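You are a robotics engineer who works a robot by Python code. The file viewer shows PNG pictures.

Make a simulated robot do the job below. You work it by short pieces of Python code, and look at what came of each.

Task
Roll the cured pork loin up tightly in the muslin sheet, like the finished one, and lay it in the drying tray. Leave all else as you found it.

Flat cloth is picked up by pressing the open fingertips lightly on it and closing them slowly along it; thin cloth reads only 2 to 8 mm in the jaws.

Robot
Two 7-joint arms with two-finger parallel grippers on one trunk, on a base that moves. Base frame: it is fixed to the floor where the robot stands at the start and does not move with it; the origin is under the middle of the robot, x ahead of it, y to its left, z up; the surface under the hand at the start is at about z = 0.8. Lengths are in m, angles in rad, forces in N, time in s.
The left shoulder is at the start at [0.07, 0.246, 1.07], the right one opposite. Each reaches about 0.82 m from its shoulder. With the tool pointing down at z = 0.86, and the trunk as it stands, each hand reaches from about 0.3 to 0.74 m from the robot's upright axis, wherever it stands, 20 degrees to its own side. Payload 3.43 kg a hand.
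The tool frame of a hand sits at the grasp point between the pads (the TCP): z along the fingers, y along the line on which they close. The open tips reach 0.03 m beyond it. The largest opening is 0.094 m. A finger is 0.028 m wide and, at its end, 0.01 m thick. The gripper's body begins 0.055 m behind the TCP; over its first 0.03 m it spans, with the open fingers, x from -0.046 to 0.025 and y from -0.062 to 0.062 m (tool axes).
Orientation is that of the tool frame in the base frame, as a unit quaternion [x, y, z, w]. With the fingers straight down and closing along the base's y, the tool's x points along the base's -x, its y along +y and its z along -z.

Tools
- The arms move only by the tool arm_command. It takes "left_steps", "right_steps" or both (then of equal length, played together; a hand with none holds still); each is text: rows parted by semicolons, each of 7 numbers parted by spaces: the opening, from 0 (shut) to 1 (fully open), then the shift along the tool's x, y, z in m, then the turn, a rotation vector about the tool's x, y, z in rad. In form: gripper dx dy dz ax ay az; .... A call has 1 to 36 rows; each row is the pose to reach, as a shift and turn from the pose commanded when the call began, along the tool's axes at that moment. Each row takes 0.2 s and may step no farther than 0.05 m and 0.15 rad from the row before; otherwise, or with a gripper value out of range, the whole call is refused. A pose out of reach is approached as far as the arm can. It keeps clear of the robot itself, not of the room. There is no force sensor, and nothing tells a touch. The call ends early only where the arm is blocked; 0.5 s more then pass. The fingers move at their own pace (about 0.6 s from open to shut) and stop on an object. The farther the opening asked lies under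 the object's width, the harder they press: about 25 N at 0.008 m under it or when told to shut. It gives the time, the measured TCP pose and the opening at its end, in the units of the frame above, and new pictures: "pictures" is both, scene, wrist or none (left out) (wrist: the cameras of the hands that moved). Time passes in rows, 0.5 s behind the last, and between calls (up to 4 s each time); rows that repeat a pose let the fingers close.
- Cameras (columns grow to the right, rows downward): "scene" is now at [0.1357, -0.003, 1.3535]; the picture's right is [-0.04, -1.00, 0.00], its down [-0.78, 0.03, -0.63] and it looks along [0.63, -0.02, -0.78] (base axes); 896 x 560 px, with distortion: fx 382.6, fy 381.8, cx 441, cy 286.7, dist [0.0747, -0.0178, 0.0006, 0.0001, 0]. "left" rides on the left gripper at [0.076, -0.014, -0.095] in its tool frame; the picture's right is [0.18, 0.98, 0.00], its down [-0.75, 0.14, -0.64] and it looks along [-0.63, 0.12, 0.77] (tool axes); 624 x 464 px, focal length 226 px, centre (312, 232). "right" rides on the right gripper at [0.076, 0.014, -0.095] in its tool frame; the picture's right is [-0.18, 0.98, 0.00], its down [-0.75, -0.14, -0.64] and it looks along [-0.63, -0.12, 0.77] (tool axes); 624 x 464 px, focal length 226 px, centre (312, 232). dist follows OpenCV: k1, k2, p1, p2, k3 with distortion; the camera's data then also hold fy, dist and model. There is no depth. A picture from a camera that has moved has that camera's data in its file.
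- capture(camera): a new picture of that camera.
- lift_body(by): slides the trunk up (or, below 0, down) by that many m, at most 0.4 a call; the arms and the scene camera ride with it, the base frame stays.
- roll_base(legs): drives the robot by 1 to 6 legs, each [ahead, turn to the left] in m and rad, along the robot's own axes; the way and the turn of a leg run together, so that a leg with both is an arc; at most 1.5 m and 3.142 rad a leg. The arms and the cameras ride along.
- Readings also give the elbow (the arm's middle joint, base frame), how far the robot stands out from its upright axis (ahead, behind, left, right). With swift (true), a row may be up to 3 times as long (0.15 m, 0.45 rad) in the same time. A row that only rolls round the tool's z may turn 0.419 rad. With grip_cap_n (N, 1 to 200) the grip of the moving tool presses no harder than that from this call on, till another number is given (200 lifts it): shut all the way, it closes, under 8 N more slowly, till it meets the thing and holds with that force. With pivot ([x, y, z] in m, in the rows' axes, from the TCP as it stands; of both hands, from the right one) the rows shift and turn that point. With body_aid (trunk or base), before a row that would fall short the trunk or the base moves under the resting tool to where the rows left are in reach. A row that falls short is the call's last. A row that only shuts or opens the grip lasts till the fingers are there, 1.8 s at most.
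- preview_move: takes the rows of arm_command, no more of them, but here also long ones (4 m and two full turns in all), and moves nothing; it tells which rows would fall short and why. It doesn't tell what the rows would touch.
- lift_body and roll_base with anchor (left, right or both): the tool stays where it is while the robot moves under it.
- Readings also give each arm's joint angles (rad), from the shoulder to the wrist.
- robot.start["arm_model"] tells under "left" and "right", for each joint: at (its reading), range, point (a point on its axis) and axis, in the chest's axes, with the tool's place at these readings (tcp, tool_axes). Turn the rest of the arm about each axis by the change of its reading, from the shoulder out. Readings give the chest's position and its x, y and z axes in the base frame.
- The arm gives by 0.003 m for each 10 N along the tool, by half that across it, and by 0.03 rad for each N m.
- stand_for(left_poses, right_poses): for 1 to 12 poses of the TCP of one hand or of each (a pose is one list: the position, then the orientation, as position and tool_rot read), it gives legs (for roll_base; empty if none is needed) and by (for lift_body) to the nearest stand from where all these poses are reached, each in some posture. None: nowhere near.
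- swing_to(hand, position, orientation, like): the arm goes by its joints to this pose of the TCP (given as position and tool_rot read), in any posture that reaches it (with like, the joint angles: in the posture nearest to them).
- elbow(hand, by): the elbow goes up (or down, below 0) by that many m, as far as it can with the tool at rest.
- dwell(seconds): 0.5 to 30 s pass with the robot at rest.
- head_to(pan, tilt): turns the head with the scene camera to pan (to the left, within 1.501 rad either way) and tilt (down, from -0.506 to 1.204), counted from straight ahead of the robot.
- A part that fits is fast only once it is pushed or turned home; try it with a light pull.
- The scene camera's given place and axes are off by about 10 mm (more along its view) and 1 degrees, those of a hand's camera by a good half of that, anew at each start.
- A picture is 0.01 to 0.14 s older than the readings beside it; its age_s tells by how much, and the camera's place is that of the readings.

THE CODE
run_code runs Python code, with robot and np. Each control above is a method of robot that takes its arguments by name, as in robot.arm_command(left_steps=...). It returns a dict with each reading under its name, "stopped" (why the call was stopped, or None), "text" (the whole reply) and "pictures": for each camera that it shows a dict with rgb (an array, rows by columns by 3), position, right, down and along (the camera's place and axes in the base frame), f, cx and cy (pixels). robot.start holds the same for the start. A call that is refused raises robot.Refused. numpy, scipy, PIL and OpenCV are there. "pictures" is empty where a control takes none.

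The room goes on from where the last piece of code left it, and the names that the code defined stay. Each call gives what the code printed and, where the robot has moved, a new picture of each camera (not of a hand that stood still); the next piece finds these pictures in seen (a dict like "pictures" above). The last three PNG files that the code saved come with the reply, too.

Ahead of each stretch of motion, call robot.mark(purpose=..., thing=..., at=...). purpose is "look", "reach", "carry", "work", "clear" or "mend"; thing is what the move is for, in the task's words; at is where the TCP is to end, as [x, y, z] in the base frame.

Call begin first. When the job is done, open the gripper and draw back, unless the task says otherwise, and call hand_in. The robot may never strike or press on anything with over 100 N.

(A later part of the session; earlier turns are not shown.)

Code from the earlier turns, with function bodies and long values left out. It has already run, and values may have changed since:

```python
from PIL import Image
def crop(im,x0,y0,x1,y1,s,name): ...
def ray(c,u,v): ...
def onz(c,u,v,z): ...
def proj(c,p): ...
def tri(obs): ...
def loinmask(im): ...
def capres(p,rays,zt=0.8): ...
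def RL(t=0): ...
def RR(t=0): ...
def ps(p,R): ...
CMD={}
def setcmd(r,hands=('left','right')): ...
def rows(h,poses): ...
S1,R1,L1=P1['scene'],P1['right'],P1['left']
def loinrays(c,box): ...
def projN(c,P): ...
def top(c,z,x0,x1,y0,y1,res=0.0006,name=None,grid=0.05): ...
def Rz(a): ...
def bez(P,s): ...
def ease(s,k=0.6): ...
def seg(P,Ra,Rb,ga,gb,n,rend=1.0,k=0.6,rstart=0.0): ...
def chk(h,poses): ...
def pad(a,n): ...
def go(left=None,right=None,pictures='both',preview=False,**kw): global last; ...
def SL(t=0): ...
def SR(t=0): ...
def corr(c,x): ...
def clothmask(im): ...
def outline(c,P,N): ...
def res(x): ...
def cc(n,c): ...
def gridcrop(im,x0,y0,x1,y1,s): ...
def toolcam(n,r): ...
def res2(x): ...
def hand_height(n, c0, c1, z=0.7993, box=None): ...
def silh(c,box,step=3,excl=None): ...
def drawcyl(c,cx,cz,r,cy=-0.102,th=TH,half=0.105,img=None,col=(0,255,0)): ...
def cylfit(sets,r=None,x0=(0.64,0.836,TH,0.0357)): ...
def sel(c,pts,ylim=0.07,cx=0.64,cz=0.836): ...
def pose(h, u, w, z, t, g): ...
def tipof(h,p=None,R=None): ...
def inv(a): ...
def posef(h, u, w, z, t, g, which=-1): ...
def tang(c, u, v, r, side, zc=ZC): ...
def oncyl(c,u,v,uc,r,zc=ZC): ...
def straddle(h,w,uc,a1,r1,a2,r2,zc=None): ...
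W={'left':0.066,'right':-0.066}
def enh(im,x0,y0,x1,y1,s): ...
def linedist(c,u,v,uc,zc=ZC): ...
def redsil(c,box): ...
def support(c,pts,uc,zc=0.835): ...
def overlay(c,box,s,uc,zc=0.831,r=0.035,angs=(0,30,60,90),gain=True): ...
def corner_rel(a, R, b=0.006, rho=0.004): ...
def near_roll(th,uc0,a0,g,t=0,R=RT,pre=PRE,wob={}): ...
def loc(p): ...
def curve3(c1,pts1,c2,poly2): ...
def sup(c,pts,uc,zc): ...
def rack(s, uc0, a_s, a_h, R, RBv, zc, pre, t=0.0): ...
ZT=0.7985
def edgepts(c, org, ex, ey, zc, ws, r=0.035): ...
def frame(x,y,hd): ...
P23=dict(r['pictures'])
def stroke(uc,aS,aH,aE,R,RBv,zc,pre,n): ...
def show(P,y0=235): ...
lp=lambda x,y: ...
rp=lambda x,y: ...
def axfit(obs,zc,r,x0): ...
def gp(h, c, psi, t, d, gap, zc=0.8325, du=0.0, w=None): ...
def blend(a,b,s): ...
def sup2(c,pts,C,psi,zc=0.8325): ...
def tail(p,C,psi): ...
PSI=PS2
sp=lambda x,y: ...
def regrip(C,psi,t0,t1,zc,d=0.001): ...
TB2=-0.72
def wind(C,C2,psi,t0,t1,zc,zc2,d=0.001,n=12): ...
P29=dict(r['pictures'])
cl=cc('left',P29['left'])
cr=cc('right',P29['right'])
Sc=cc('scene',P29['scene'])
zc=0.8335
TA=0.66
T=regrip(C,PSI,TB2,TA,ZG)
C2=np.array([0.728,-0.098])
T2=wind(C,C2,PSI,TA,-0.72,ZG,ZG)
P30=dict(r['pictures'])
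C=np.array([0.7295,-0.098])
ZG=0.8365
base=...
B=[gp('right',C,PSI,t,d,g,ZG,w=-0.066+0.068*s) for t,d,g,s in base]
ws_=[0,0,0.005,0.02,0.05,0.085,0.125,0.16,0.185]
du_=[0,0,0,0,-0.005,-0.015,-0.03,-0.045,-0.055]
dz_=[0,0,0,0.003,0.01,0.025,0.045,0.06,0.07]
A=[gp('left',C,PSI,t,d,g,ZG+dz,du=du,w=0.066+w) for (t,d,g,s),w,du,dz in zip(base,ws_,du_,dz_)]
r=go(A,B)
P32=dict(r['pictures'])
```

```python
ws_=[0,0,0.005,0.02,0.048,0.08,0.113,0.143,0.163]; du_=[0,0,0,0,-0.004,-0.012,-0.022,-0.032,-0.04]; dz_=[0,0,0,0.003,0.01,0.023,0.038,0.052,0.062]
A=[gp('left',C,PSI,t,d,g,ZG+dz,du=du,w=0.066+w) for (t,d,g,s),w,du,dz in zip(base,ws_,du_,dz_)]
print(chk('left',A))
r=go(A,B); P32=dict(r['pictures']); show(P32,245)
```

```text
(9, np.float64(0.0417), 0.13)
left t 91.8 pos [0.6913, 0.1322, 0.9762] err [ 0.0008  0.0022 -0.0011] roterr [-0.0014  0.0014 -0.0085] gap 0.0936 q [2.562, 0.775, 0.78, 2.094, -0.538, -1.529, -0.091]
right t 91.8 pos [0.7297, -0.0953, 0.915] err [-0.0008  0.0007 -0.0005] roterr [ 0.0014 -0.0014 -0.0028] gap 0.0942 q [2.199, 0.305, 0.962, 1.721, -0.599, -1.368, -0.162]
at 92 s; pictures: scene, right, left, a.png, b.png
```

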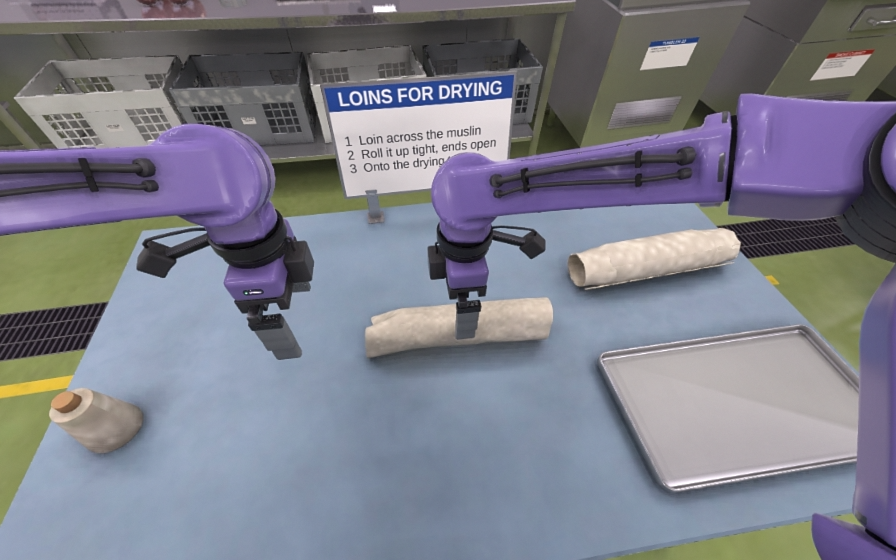

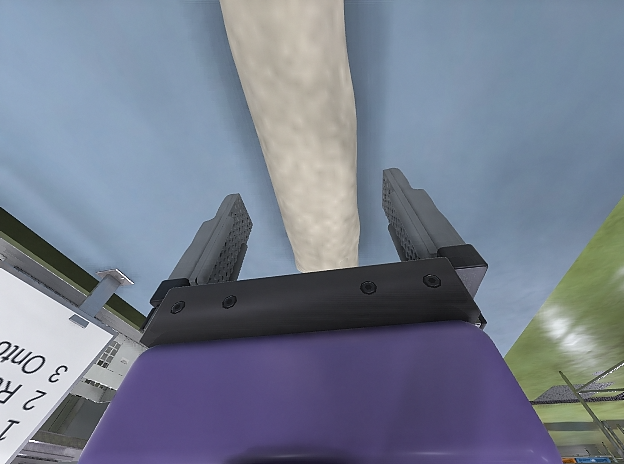

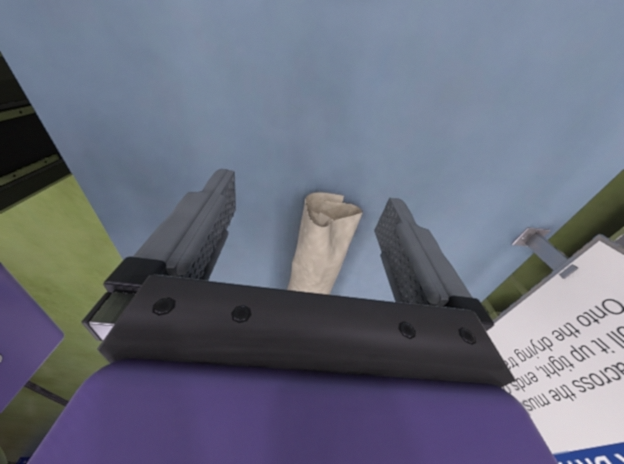

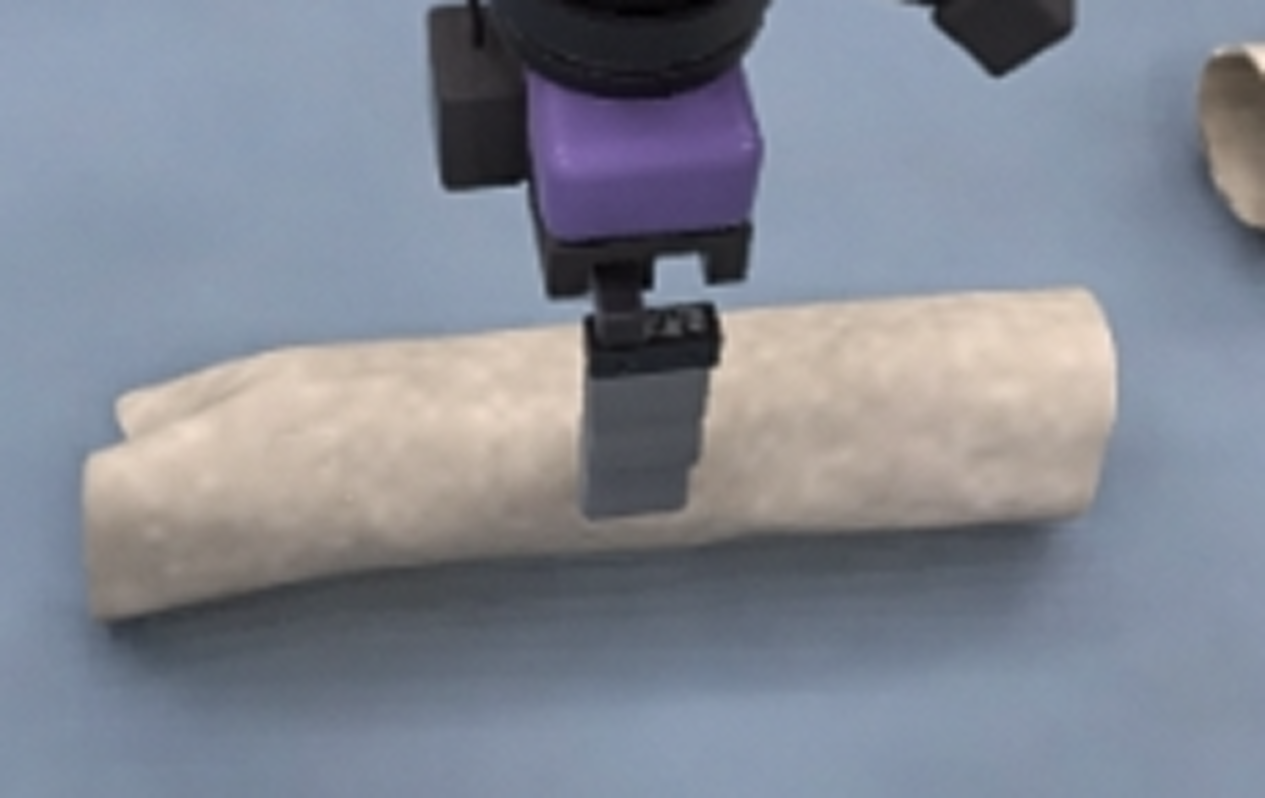

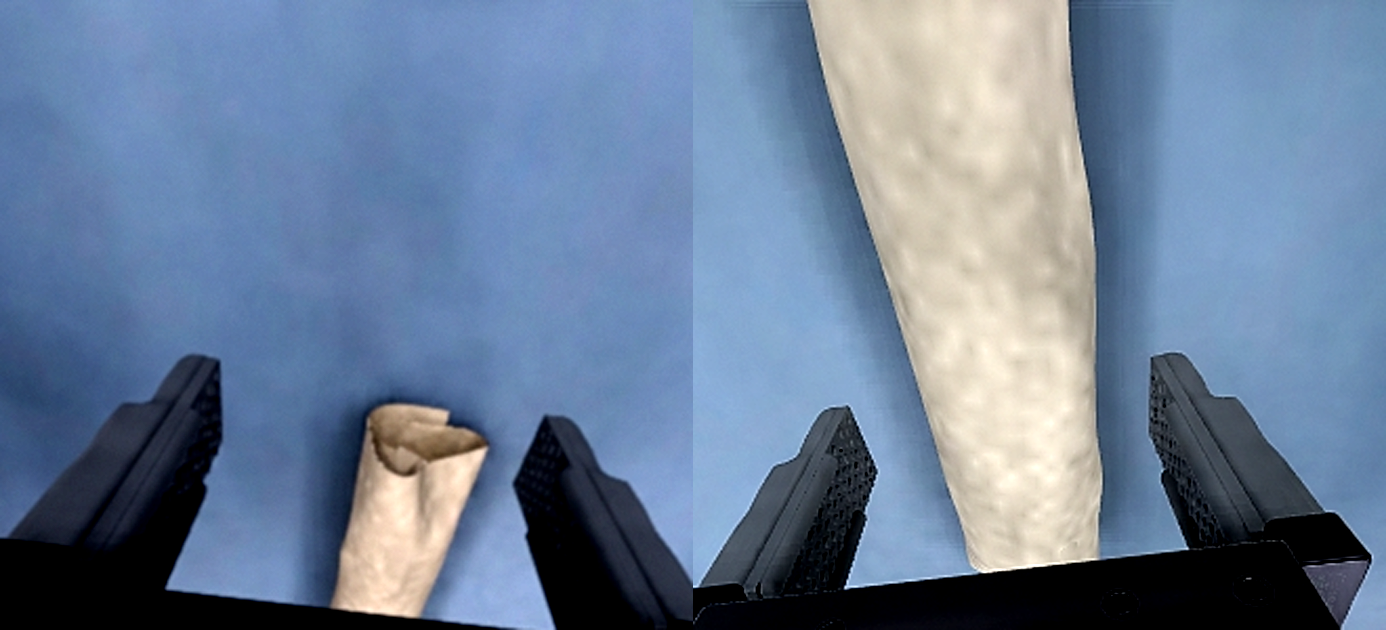

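```python
cl=cc('left',P32['left']); cr=cc('right',P32['right']); Sc=cc('scene',P32['scene']); zc=0.836
print('R near',sup2(cr,[rp(1069,20),rp(1080,140),rp(1096,260),rp(1097,400),rp(1101,490),rp(1099,550)],C,PSI,zc)); print('R far',sup2(cr,[rp(810,20),rp(843,140),rp(880,260),rp(921,400),rp(946,490),rp(966,550)],C,PSI,zc))
print('S near',sup2(Sc,[sp(330,575),sp(500,556),sp(700,545),sp(850,531),sp(1000,520)],C,PSI,zc)); print('S far',sup2(Sc,[sp(290,348),sp(400,339),sp(550,326),sp(780,309),sp(950,292),sp(1080,289)],C,PSI,zc))
print('ends',tail(onz(Sc,*sp(86,520),0.84),C,PSI),tail(onz(Sc,*sp(1115,390),0.865),C,PSI),'tail corner',tail(onz(cl,*lp(448,410),ZT),C,PSI))
# tray rim corners from the two stands
S1c=cc('scene',S1); R1c=cc('right',R1)
for z in(0.80,0.81,0.82):
    print(z,'far edge',[onz(c,*p,z)[:2] for c,p in((Sc,(690,339)),(S1c,(730,284)))],'near edge',[onz(c,*p,z)[:2] for c,p in((Sc,(780,477)),(S1c,(750,395)),(R1c,(120,137)))],'left',[onz(c,*p,z)[:2] for c,p in((Sc,(629,415)),(S1c,(605,358)),(R1c,(261,160)))],'right',[onz(c,*p,z)[:2] for c,p in((S1c,(813,324)),(R1c,(76,213)))])
Image.fromarray(np.hstack([top(S1c,0.815,0.42,0.74,-0.72,-0.28,0.00065),top(R1c,0.815,0.42,0.74,-0.72,-0.28,0.00065)])).save('a.png')
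crop(cl['rgb'],275,180,375,300,8,'b.png')
```

```text
R near ['-83:36.5@-0.09', '-83:37.3@-0.06', '-82:40.0@-0.03', '-83:37.1@0.03', '-83:36.1@0.08', '-85:32.7@0.12']
R far ['74:31.9@-0.10', '74:33.3@-0.08', '73:34.0@-0.04', '73:35.8@0.01', '72:38.0@0.06', '72:38.3@0.10']
S near ['-120:32.1@0.09', '-120:32.0@0.03', '-120:35.2@-0.02', '-119:35.8@-0.07', '-119:37.2@-0.12']
S far ['53:35.7@0.09', '53:35.1@0.06', '53:34.5@0.01', '53:32.6@-0.06', '53:32.7@-0.11', '54:29.7@-0.15']
ends [-0.0125  0.1532] [-0.0212 -0.144 ] tail corner [0.0196 0.1578]
0.8 far edge [array([ 0.6771, -0.4815]), array([ 0.6801, -0.6093])] near edge [array([ 0.4671, -0.4807]), array([ 0.4733, -0.5077]), array([ 0.4692, -0.5006])] left [array([ 0.5648, -0.3251]), array([ 0.5565, -0.321 ]), array([ 0.5546, -0.3154])] right [array([ 0.5809, -0.6895]), array([ 0.5595, -0.6858])]
0.81 far edge [array([ 0.6719, -0.4734]), array([ 0.673 , -0.5987])] near edge [array([ 0.4657, -0.4725]), array([ 0.4698, -0.4989]), array([ 0.4683, -0.4918])] left [array([ 0.5616, -0.3198]), array([ 0.5515, -0.3156]), array([ 0.5513, -0.3121])] right [array([ 0.5756, -0.6775]), array([ 0.556 , -0.6716])]
0.82 far edge [array([ 0.6667, -0.4652]), array([ 0.6659, -0.5881])] near edge [array([ 0.4642, -0.4644]), array([ 0.4664, -0.4902]), array([ 0.4675, -0.483 ])] left [array([ 0.5584, -0.3144]), array([ 0.5466, -0.3101]), array([ 0.5479, -0.3087])] right [array([ 0.5702, -0.6655]), array([ 0.5525, -0.6574])]
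at 92 s; pictures: a.png, b.png
```

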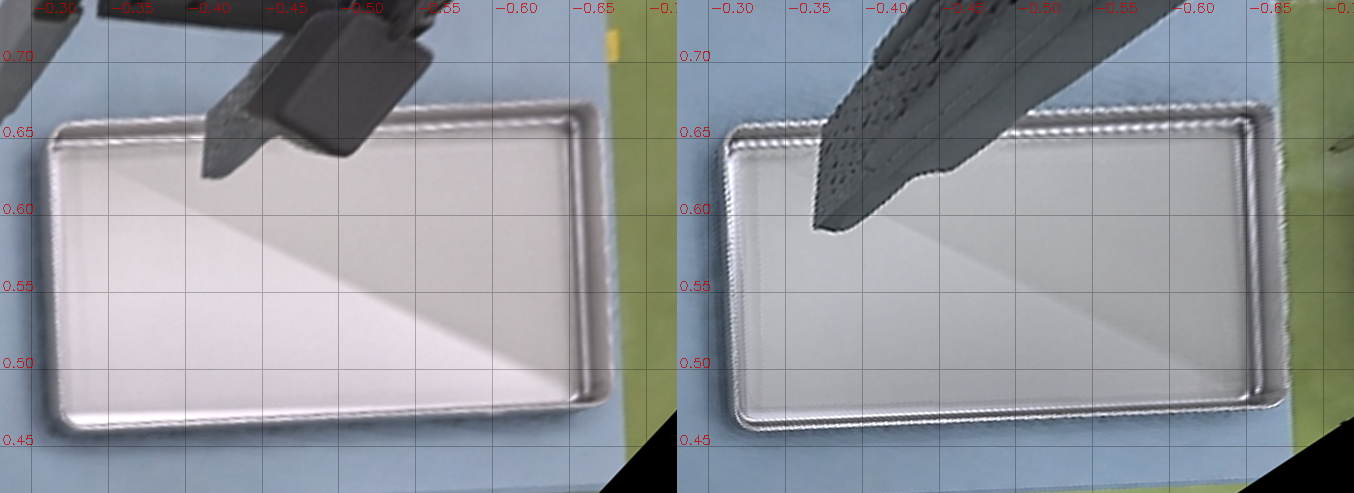

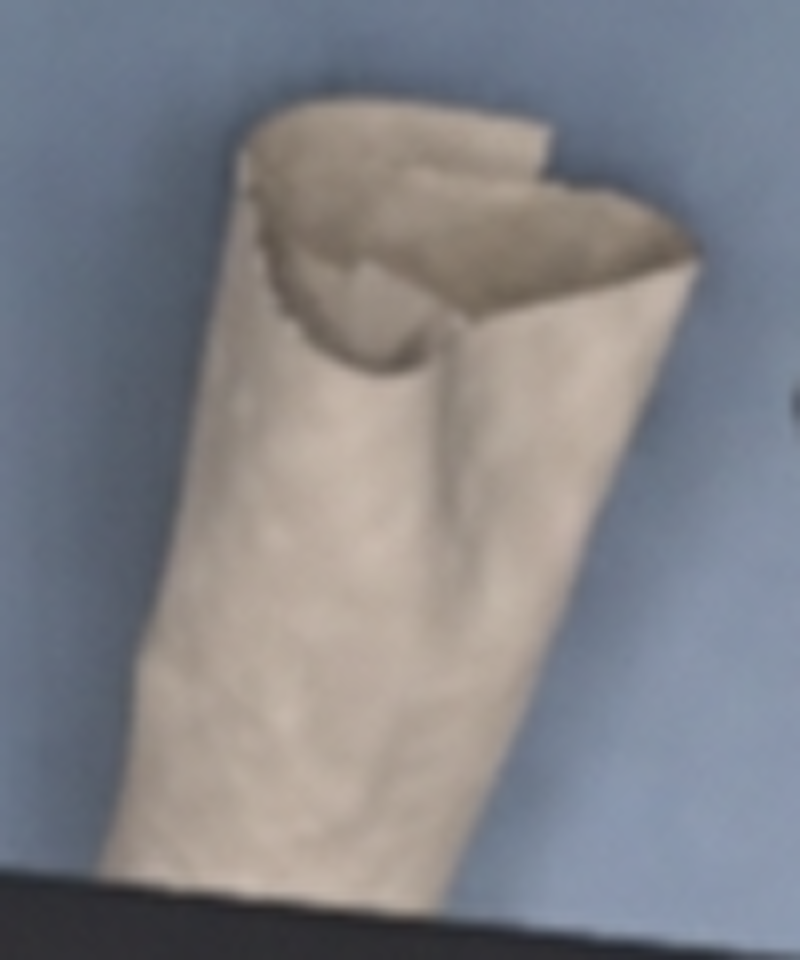

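```python
C=np.array([0.7282,-0.098]); PSI=-0.02; ZG=0.8355
B=[gp('right',C,PSI,0,d,0.094,ZG,w=0.003) for d in(0.038,0.02,0.0,-0.016,-0.026,-0.030)]
robot.mark(purpose="reach",thing="rolled pork loin",at=[float(x) for x in B[-1][1]])
r=go(right=B); P33=dict(r['pictures'])
G=B[-1]
if abs(r['right_position'][2]-G[1][2])<0.004:
    r=go(right=[(0,G[1],G[2])]*2,pictures='none')
    robot.mark(purpose="carry",thing="rolled pork loin",at=[0.562,-0.494,0.839])
    r=go(right=[(0,G[1]+[dx,0,dz],G[2]) for dx,dz in((0,0.004),(0,0.012),(-0.002,0.024),(-0.005,0.038))]); P34=dict(r['pictures'])
    crop(P34['scene']['rgb'],350,235,580,380,5.5,'a.png'); Image.fromarray(np.hstack([P33['right']['rgb'],P34['right']['rgb']])).save('b.png')
    lc=robot.capture(camera='left')['pictures']['left']; crop(lc['rgb'],260,170,390,300,7,'c.png')
```

```text
right t 93.4 pos [0.7307, -0.0946, 0.8363] err [ 0.0014  0.0004 -0.0002] roterr [0.0014 0.0014 0.0002] gap 0.0942 q [2.061, 0.264, 0.899, 1.712, -0.771, -1.21, -0.147]
right t 94.2 pos [0.7305, -0.0946, 0.8362] err [ 0.0012  0.0004 -0.0003] roterr [ 0.0014 -0.0014  0.0002] gap 0.074 q [2.061, 0.264, 0.899, 1.716, -0.773, -1.208, -0.145]
right t 95.5 pos [0.7252, -0.0928, 0.8755] err [0.0009 0.0022 0.001 ] roterr [ 0.0014  0.0014 -0.0026] gap 0.0726 q [2.147, 0.284, 0.923, 1.74, -0.681, -1.274, -0.145]
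at 96 s; pictures: scene, right, a.png, b.png, c.png
```

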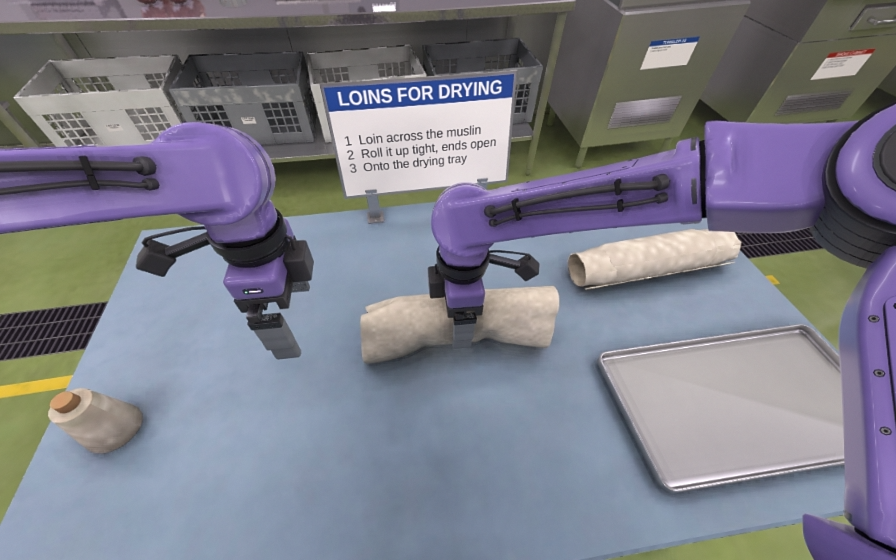

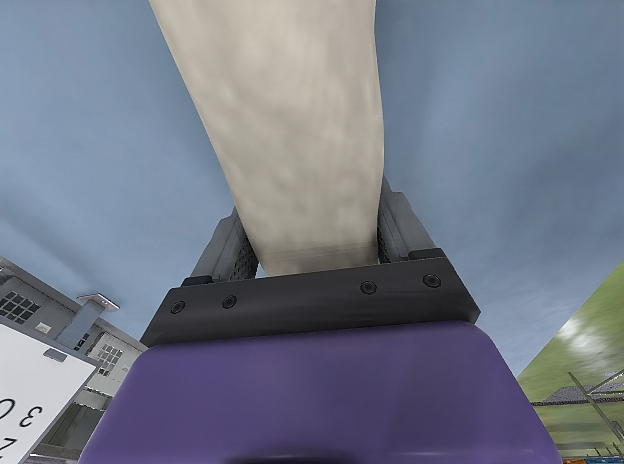

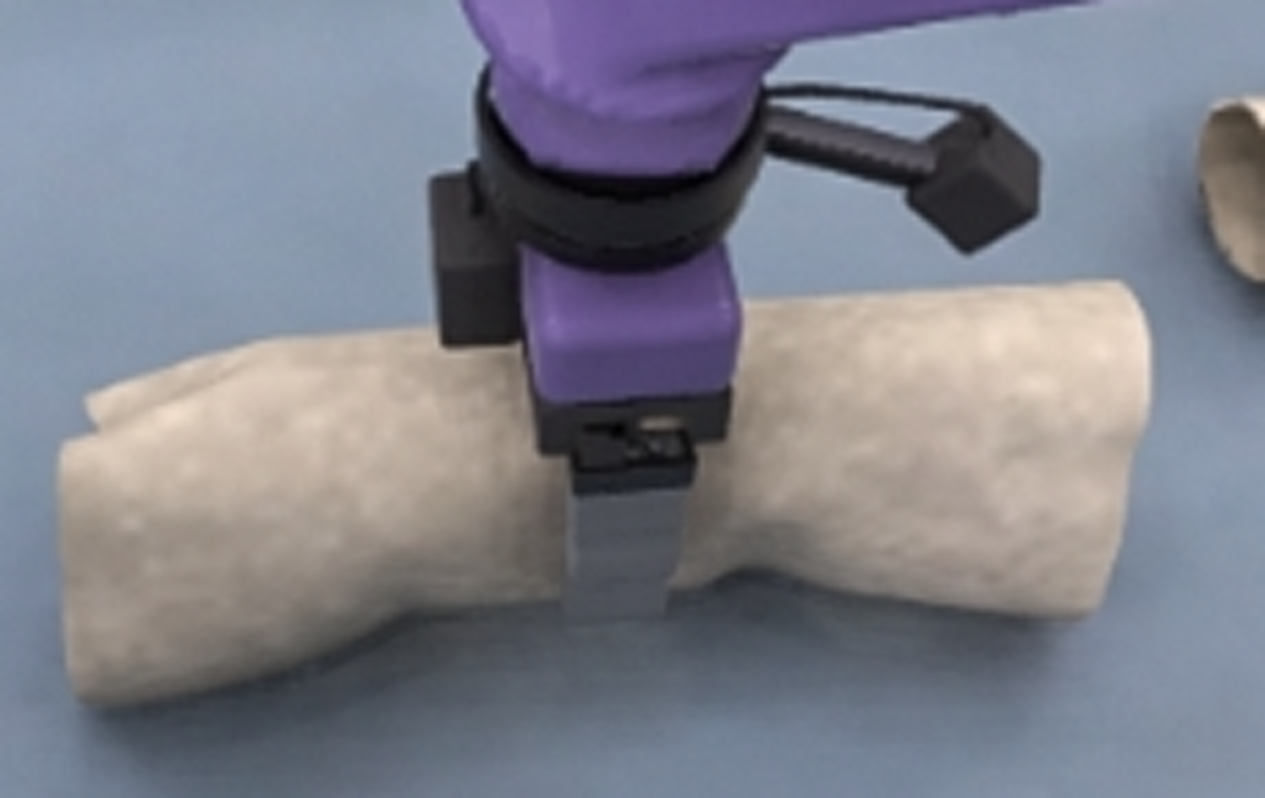

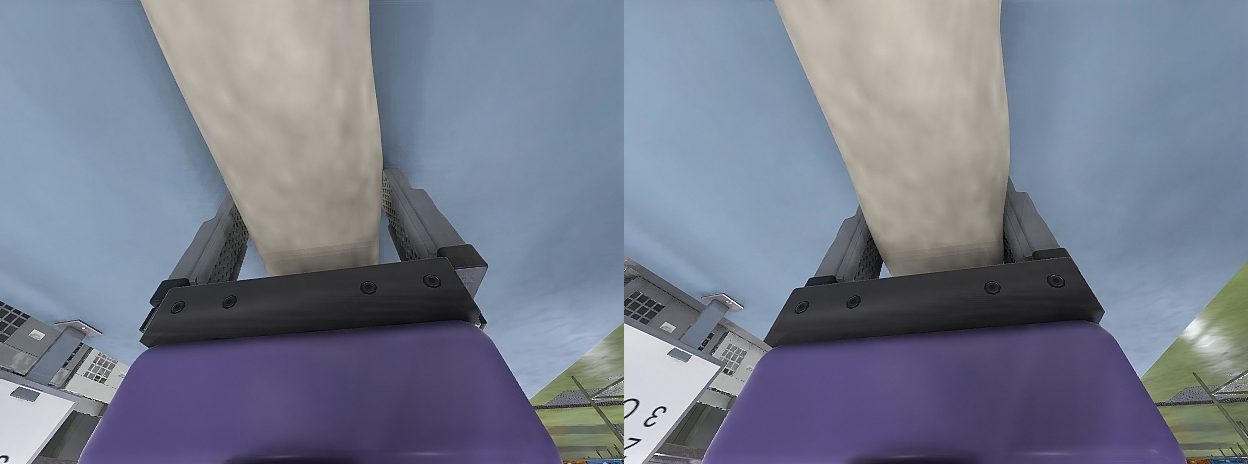

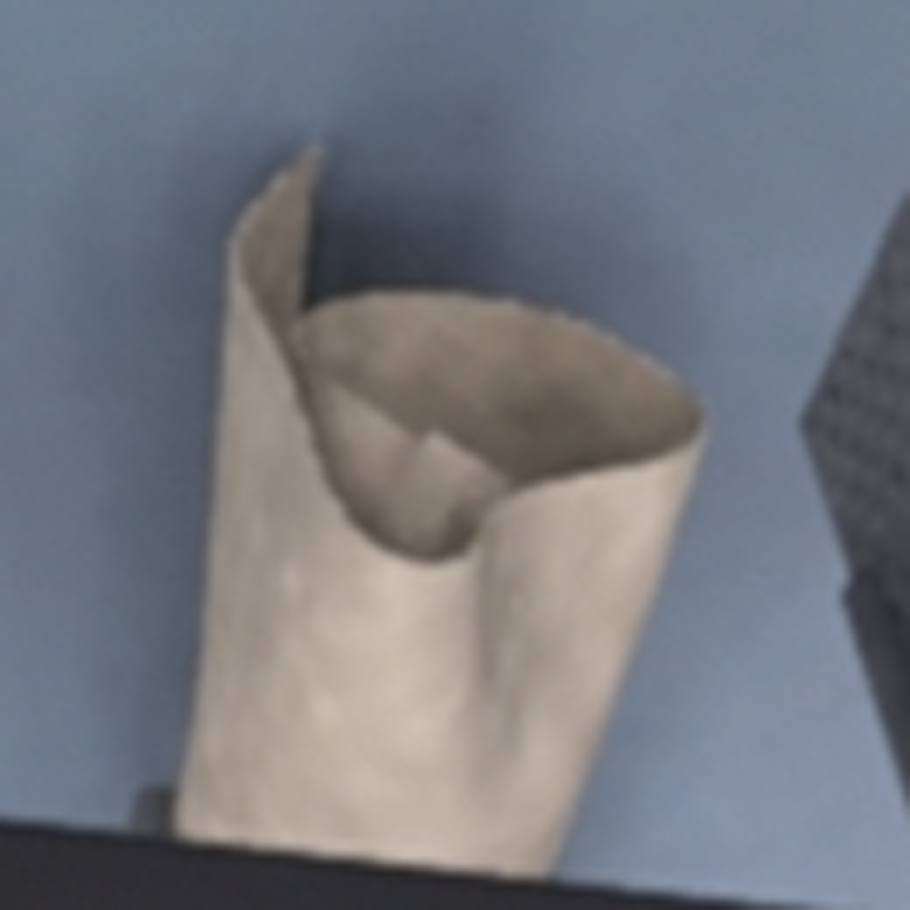

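```python
pr,Rr=CMD['right']; RT_=Rz(0.048)*RR(0)
H=np.array([0.628,-0.492,0.892])
B=seg([pr,[0.70,-0.12,0.925],[0.655,-0.30,0.925],[0.65,-0.49,0.92],H],Rr,RT_,0,0,17,k=0.7)
F=np.array([0.561,-0.4955,0.840])
B2=seg([H,[0.59,-0.494,0.862],[0.575,-0.495,0.846],F],RT_,RT_,0,0,8,k=0.5)
go(right=B+B2,preview=True)
robot.mark(purpose="carry",thing="rolled pork loin",at=[float(x) for x in F])
r=go(right=B); P35=dict(r['pictures'])
crop(P35['scene']['rgb'],570,290,896,520,4,'a.png')
```

```text
[(25, np.float64(0.0457), 0.004)]
every row is in reach
right t 100.1 pos [0.6263, -0.4906, 0.8914] err [-0.0017  0.0014 -0.0006] roterr [-0.0013 -0.0043 -0.007 ] gap 0.0726 q [2.639, 1.702, 0.602, 2.014, -0.918, -2.108, -0.604]
at 100 s; pictures: scene, right, a.png
```

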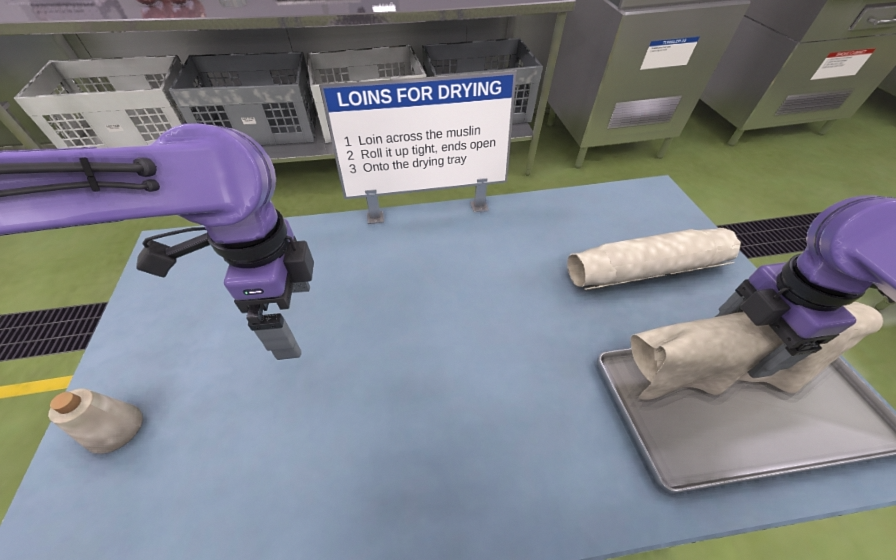

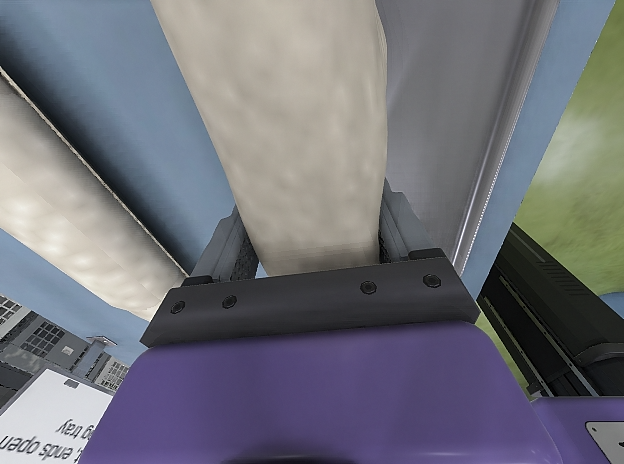

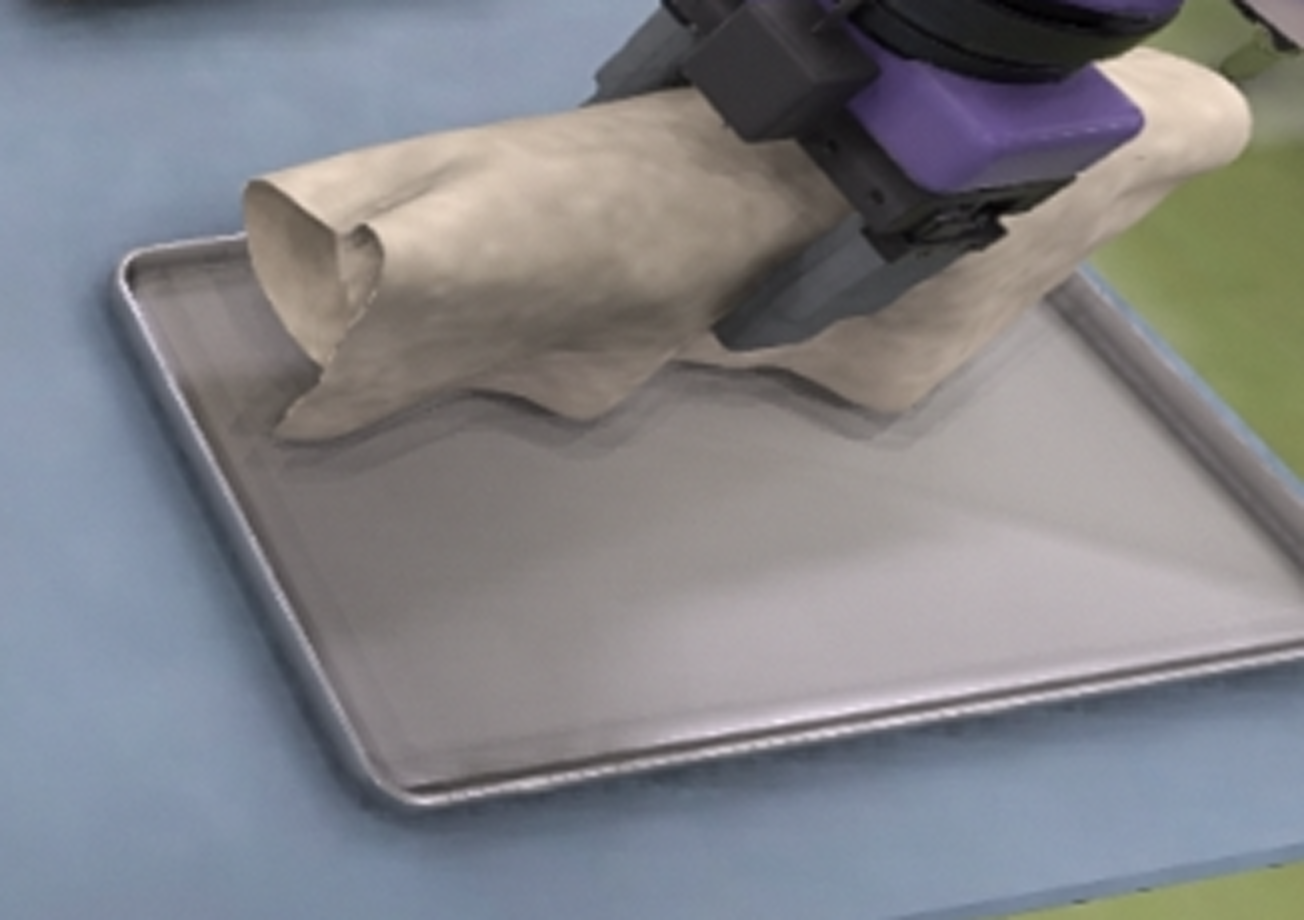

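```python
key=[(0.626,0.883),(0.620,0.875),(0.610,0.871),(0.598,0.867),(0.586,0.861),(0.575,0.854),(0.566,0.848),(0.559,0.843),(0.554,0.8405),(0.552,0.839)]
B2=[(0,np.array([x,-0.495+(x-0.552)*0.048,z]),RT_) for x,z in key]
robot.mark(purpose="carry",thing="rolled pork loin",at=[float(x) for x in B2[-1][1]])
r=go(right=B2); P36=dict(r['pictures'])
crop(P36['scene']['rgb'],570,290,896,520,4,'a.png')
```

```text
right t 102.5 pos [0.5507, -0.4943, 0.8438] err [-0.0013  0.0007  0.0048] roterr [-0.0012 -0.0099  0.0001] gap 0.0726 q [2.459, 2.107, 0.78, 2.224, -1.054, -2.295, -0.616]
at 102 s; pictures: scene, right, a.png
```

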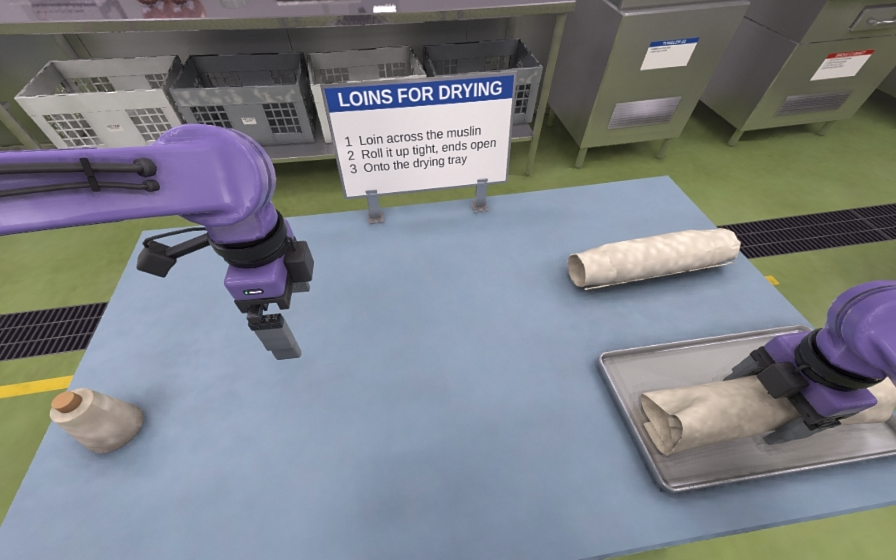

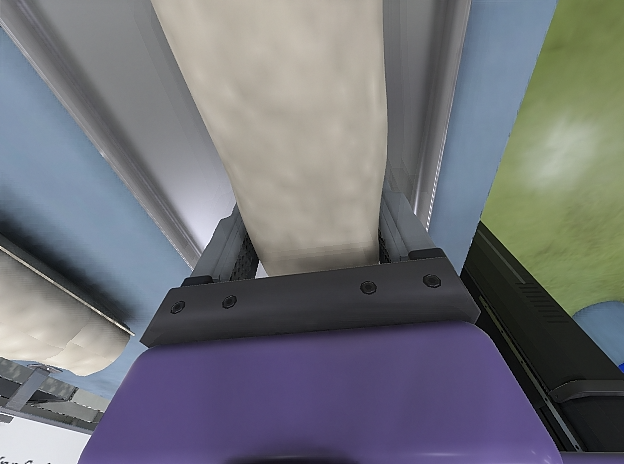

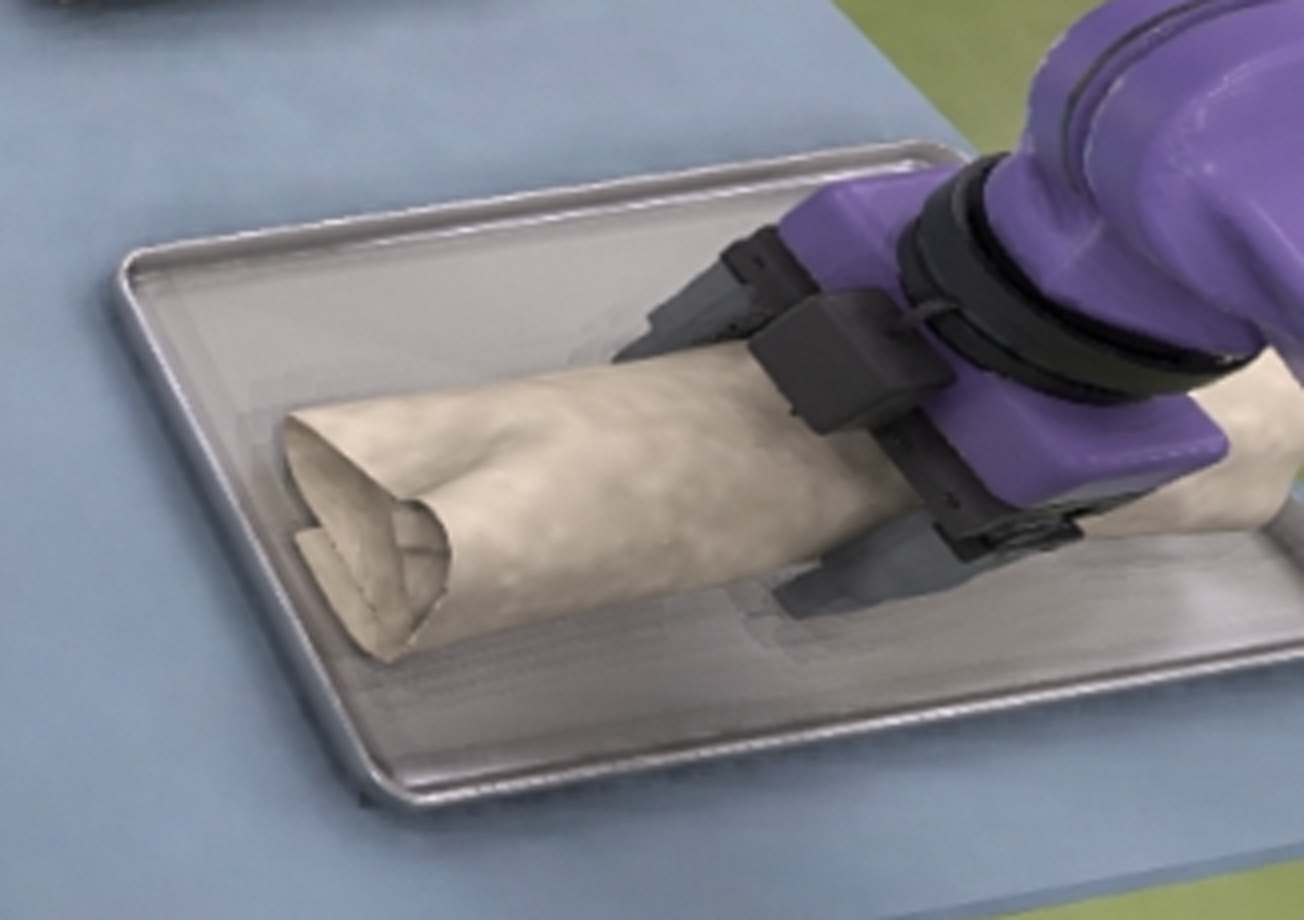

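```python
pr,Rr=CMD['right']; p1=pr+[-0.001,0,0.004]
B=[(0,p1,Rr),(1,p1,Rr)]+[(1,p1+d,Rr) for d in np.array([(0,0,0.012),(0,0,0.035),(0,0,0.065),(0,-0.008,0.098),(0.002,-0.026,0.13),(0.004,-0.048,0.158),(0.006,-0.066,0.178),(0.007,-0.075,0.188)])]
go(right=B,preview=True)
robot.mark(purpose="clear",thing="rolled pork loin",at=[float(x) for x in B[-1][1]])
r=go(right=B); P37=dict(r['pictures'])
crop(P37['scene']['rgb'],570,290,896,520,4,'a.png')
cr=cc('right',P37['right']); top(cr,0.82,0.44,0.72,-0.72,-0.28,0.00035,'b.png');
```

```text
[(10, np.float64(0.0368), 0)]
every row is in reach
right t 105.9 pos [0.5562, -0.5674, 1.0282] err [-0.0018  0.0026 -0.0028] roterr [ 0.0015 -0.0042 -0.0027] gap 0.094 q [1.95, 1.773, 1.676, 1.887, -0.253, -2.8, -0.333]
at 106 s; pictures: scene, right, a.png, b.png
```

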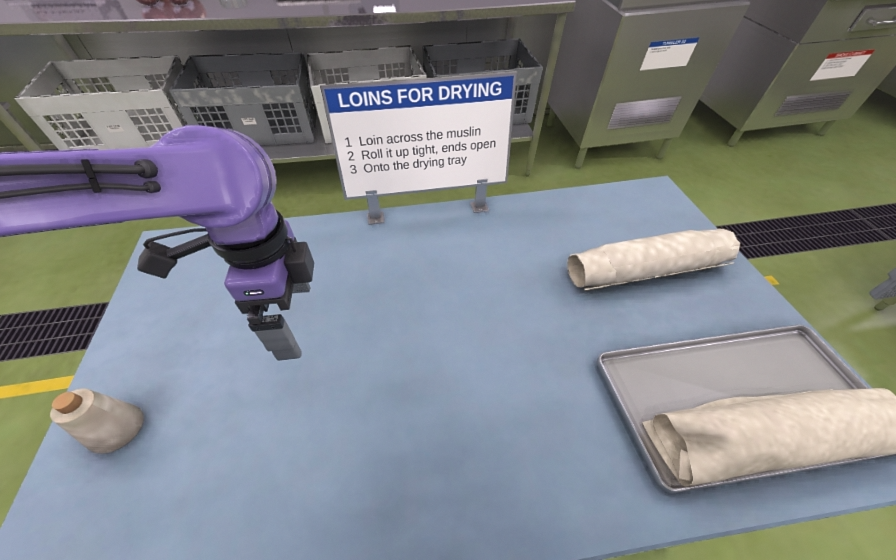

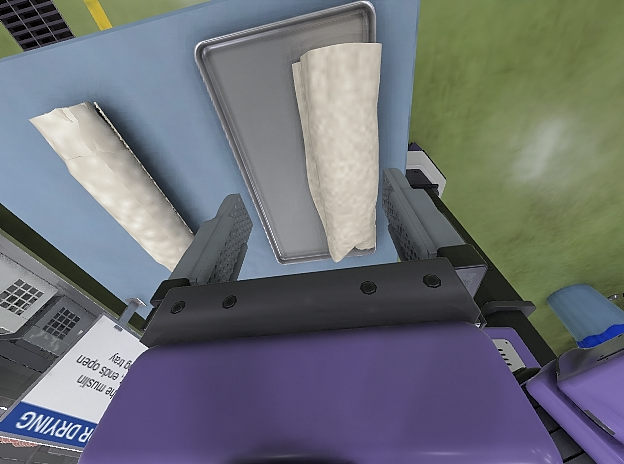

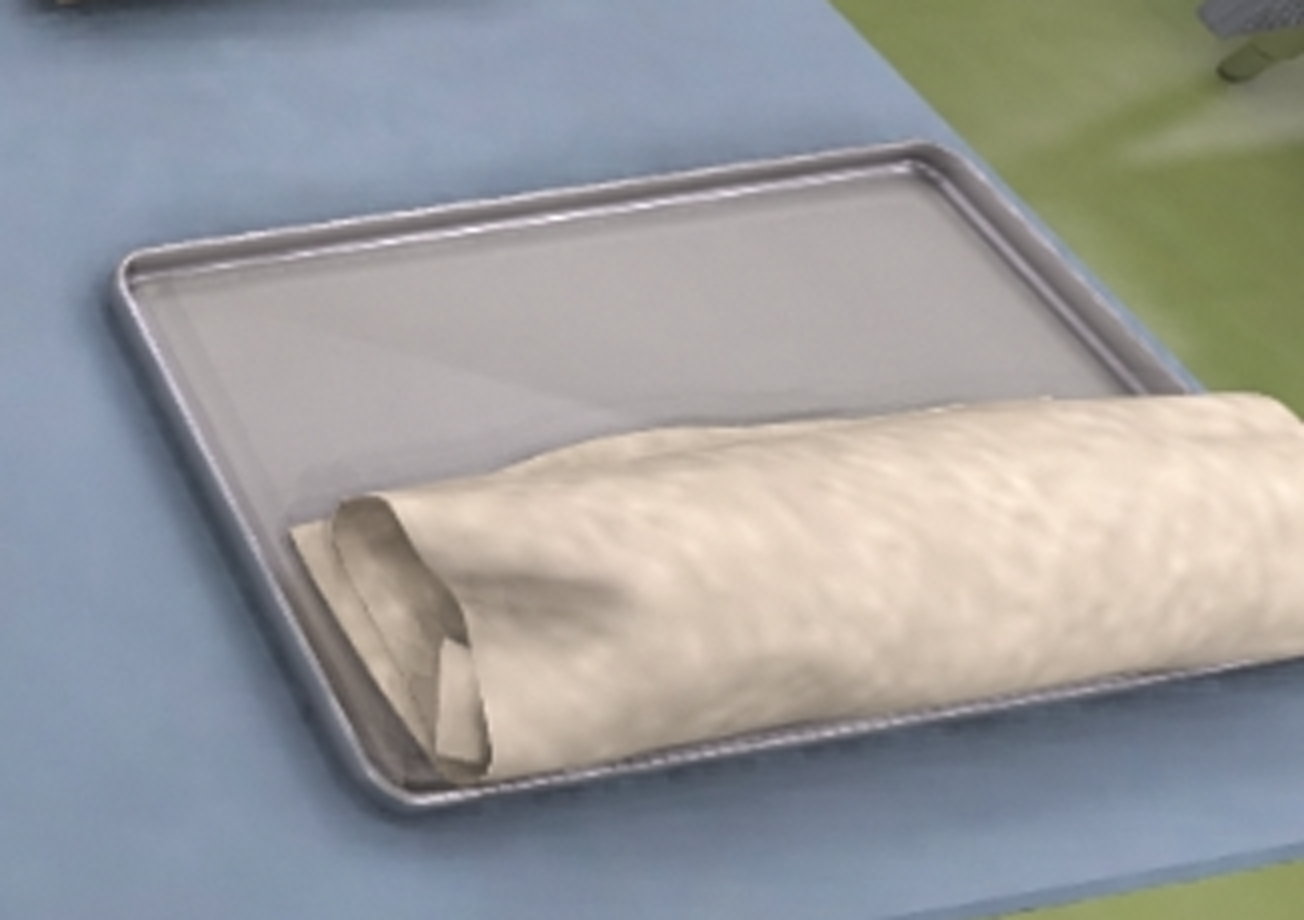

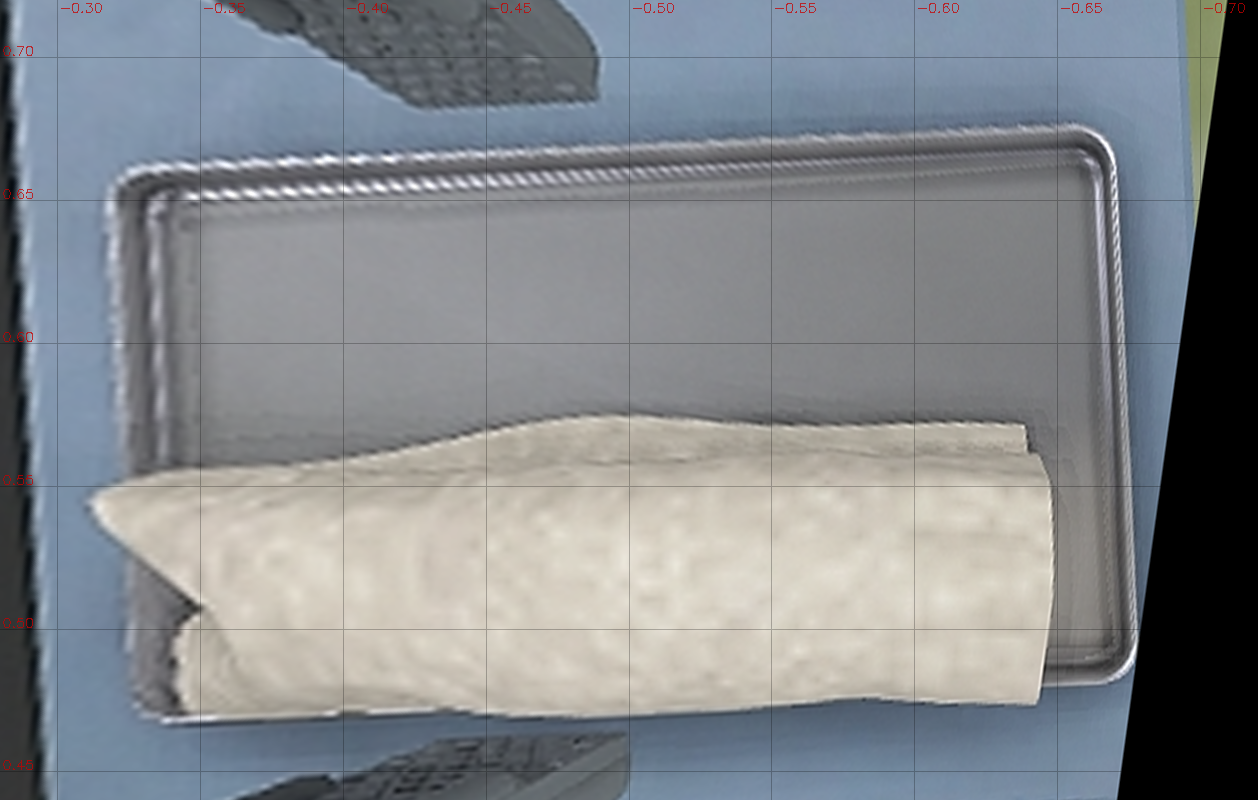

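```python
r1=robot.capture(camera="scene"); r2=robot.capture(camera="right"); r3=robot.capture(camera="left")
from PIL import Image
S=r1["pictures"]["scene"]; Rr=r2["pictures"]["right"]; Ll=r3["pictures"]["left"]
Image.fromarray(S["rgb"]).resize((1792,1120),Image.LANCZOS).save("s.png")
Image.fromarray(Rr["rgb"]).resize((1248,928),Image.LANCZOS).save("r.png")
print(r1["text"])
```

```text
taken
at 106 s; pictures: s.png, r.png
```

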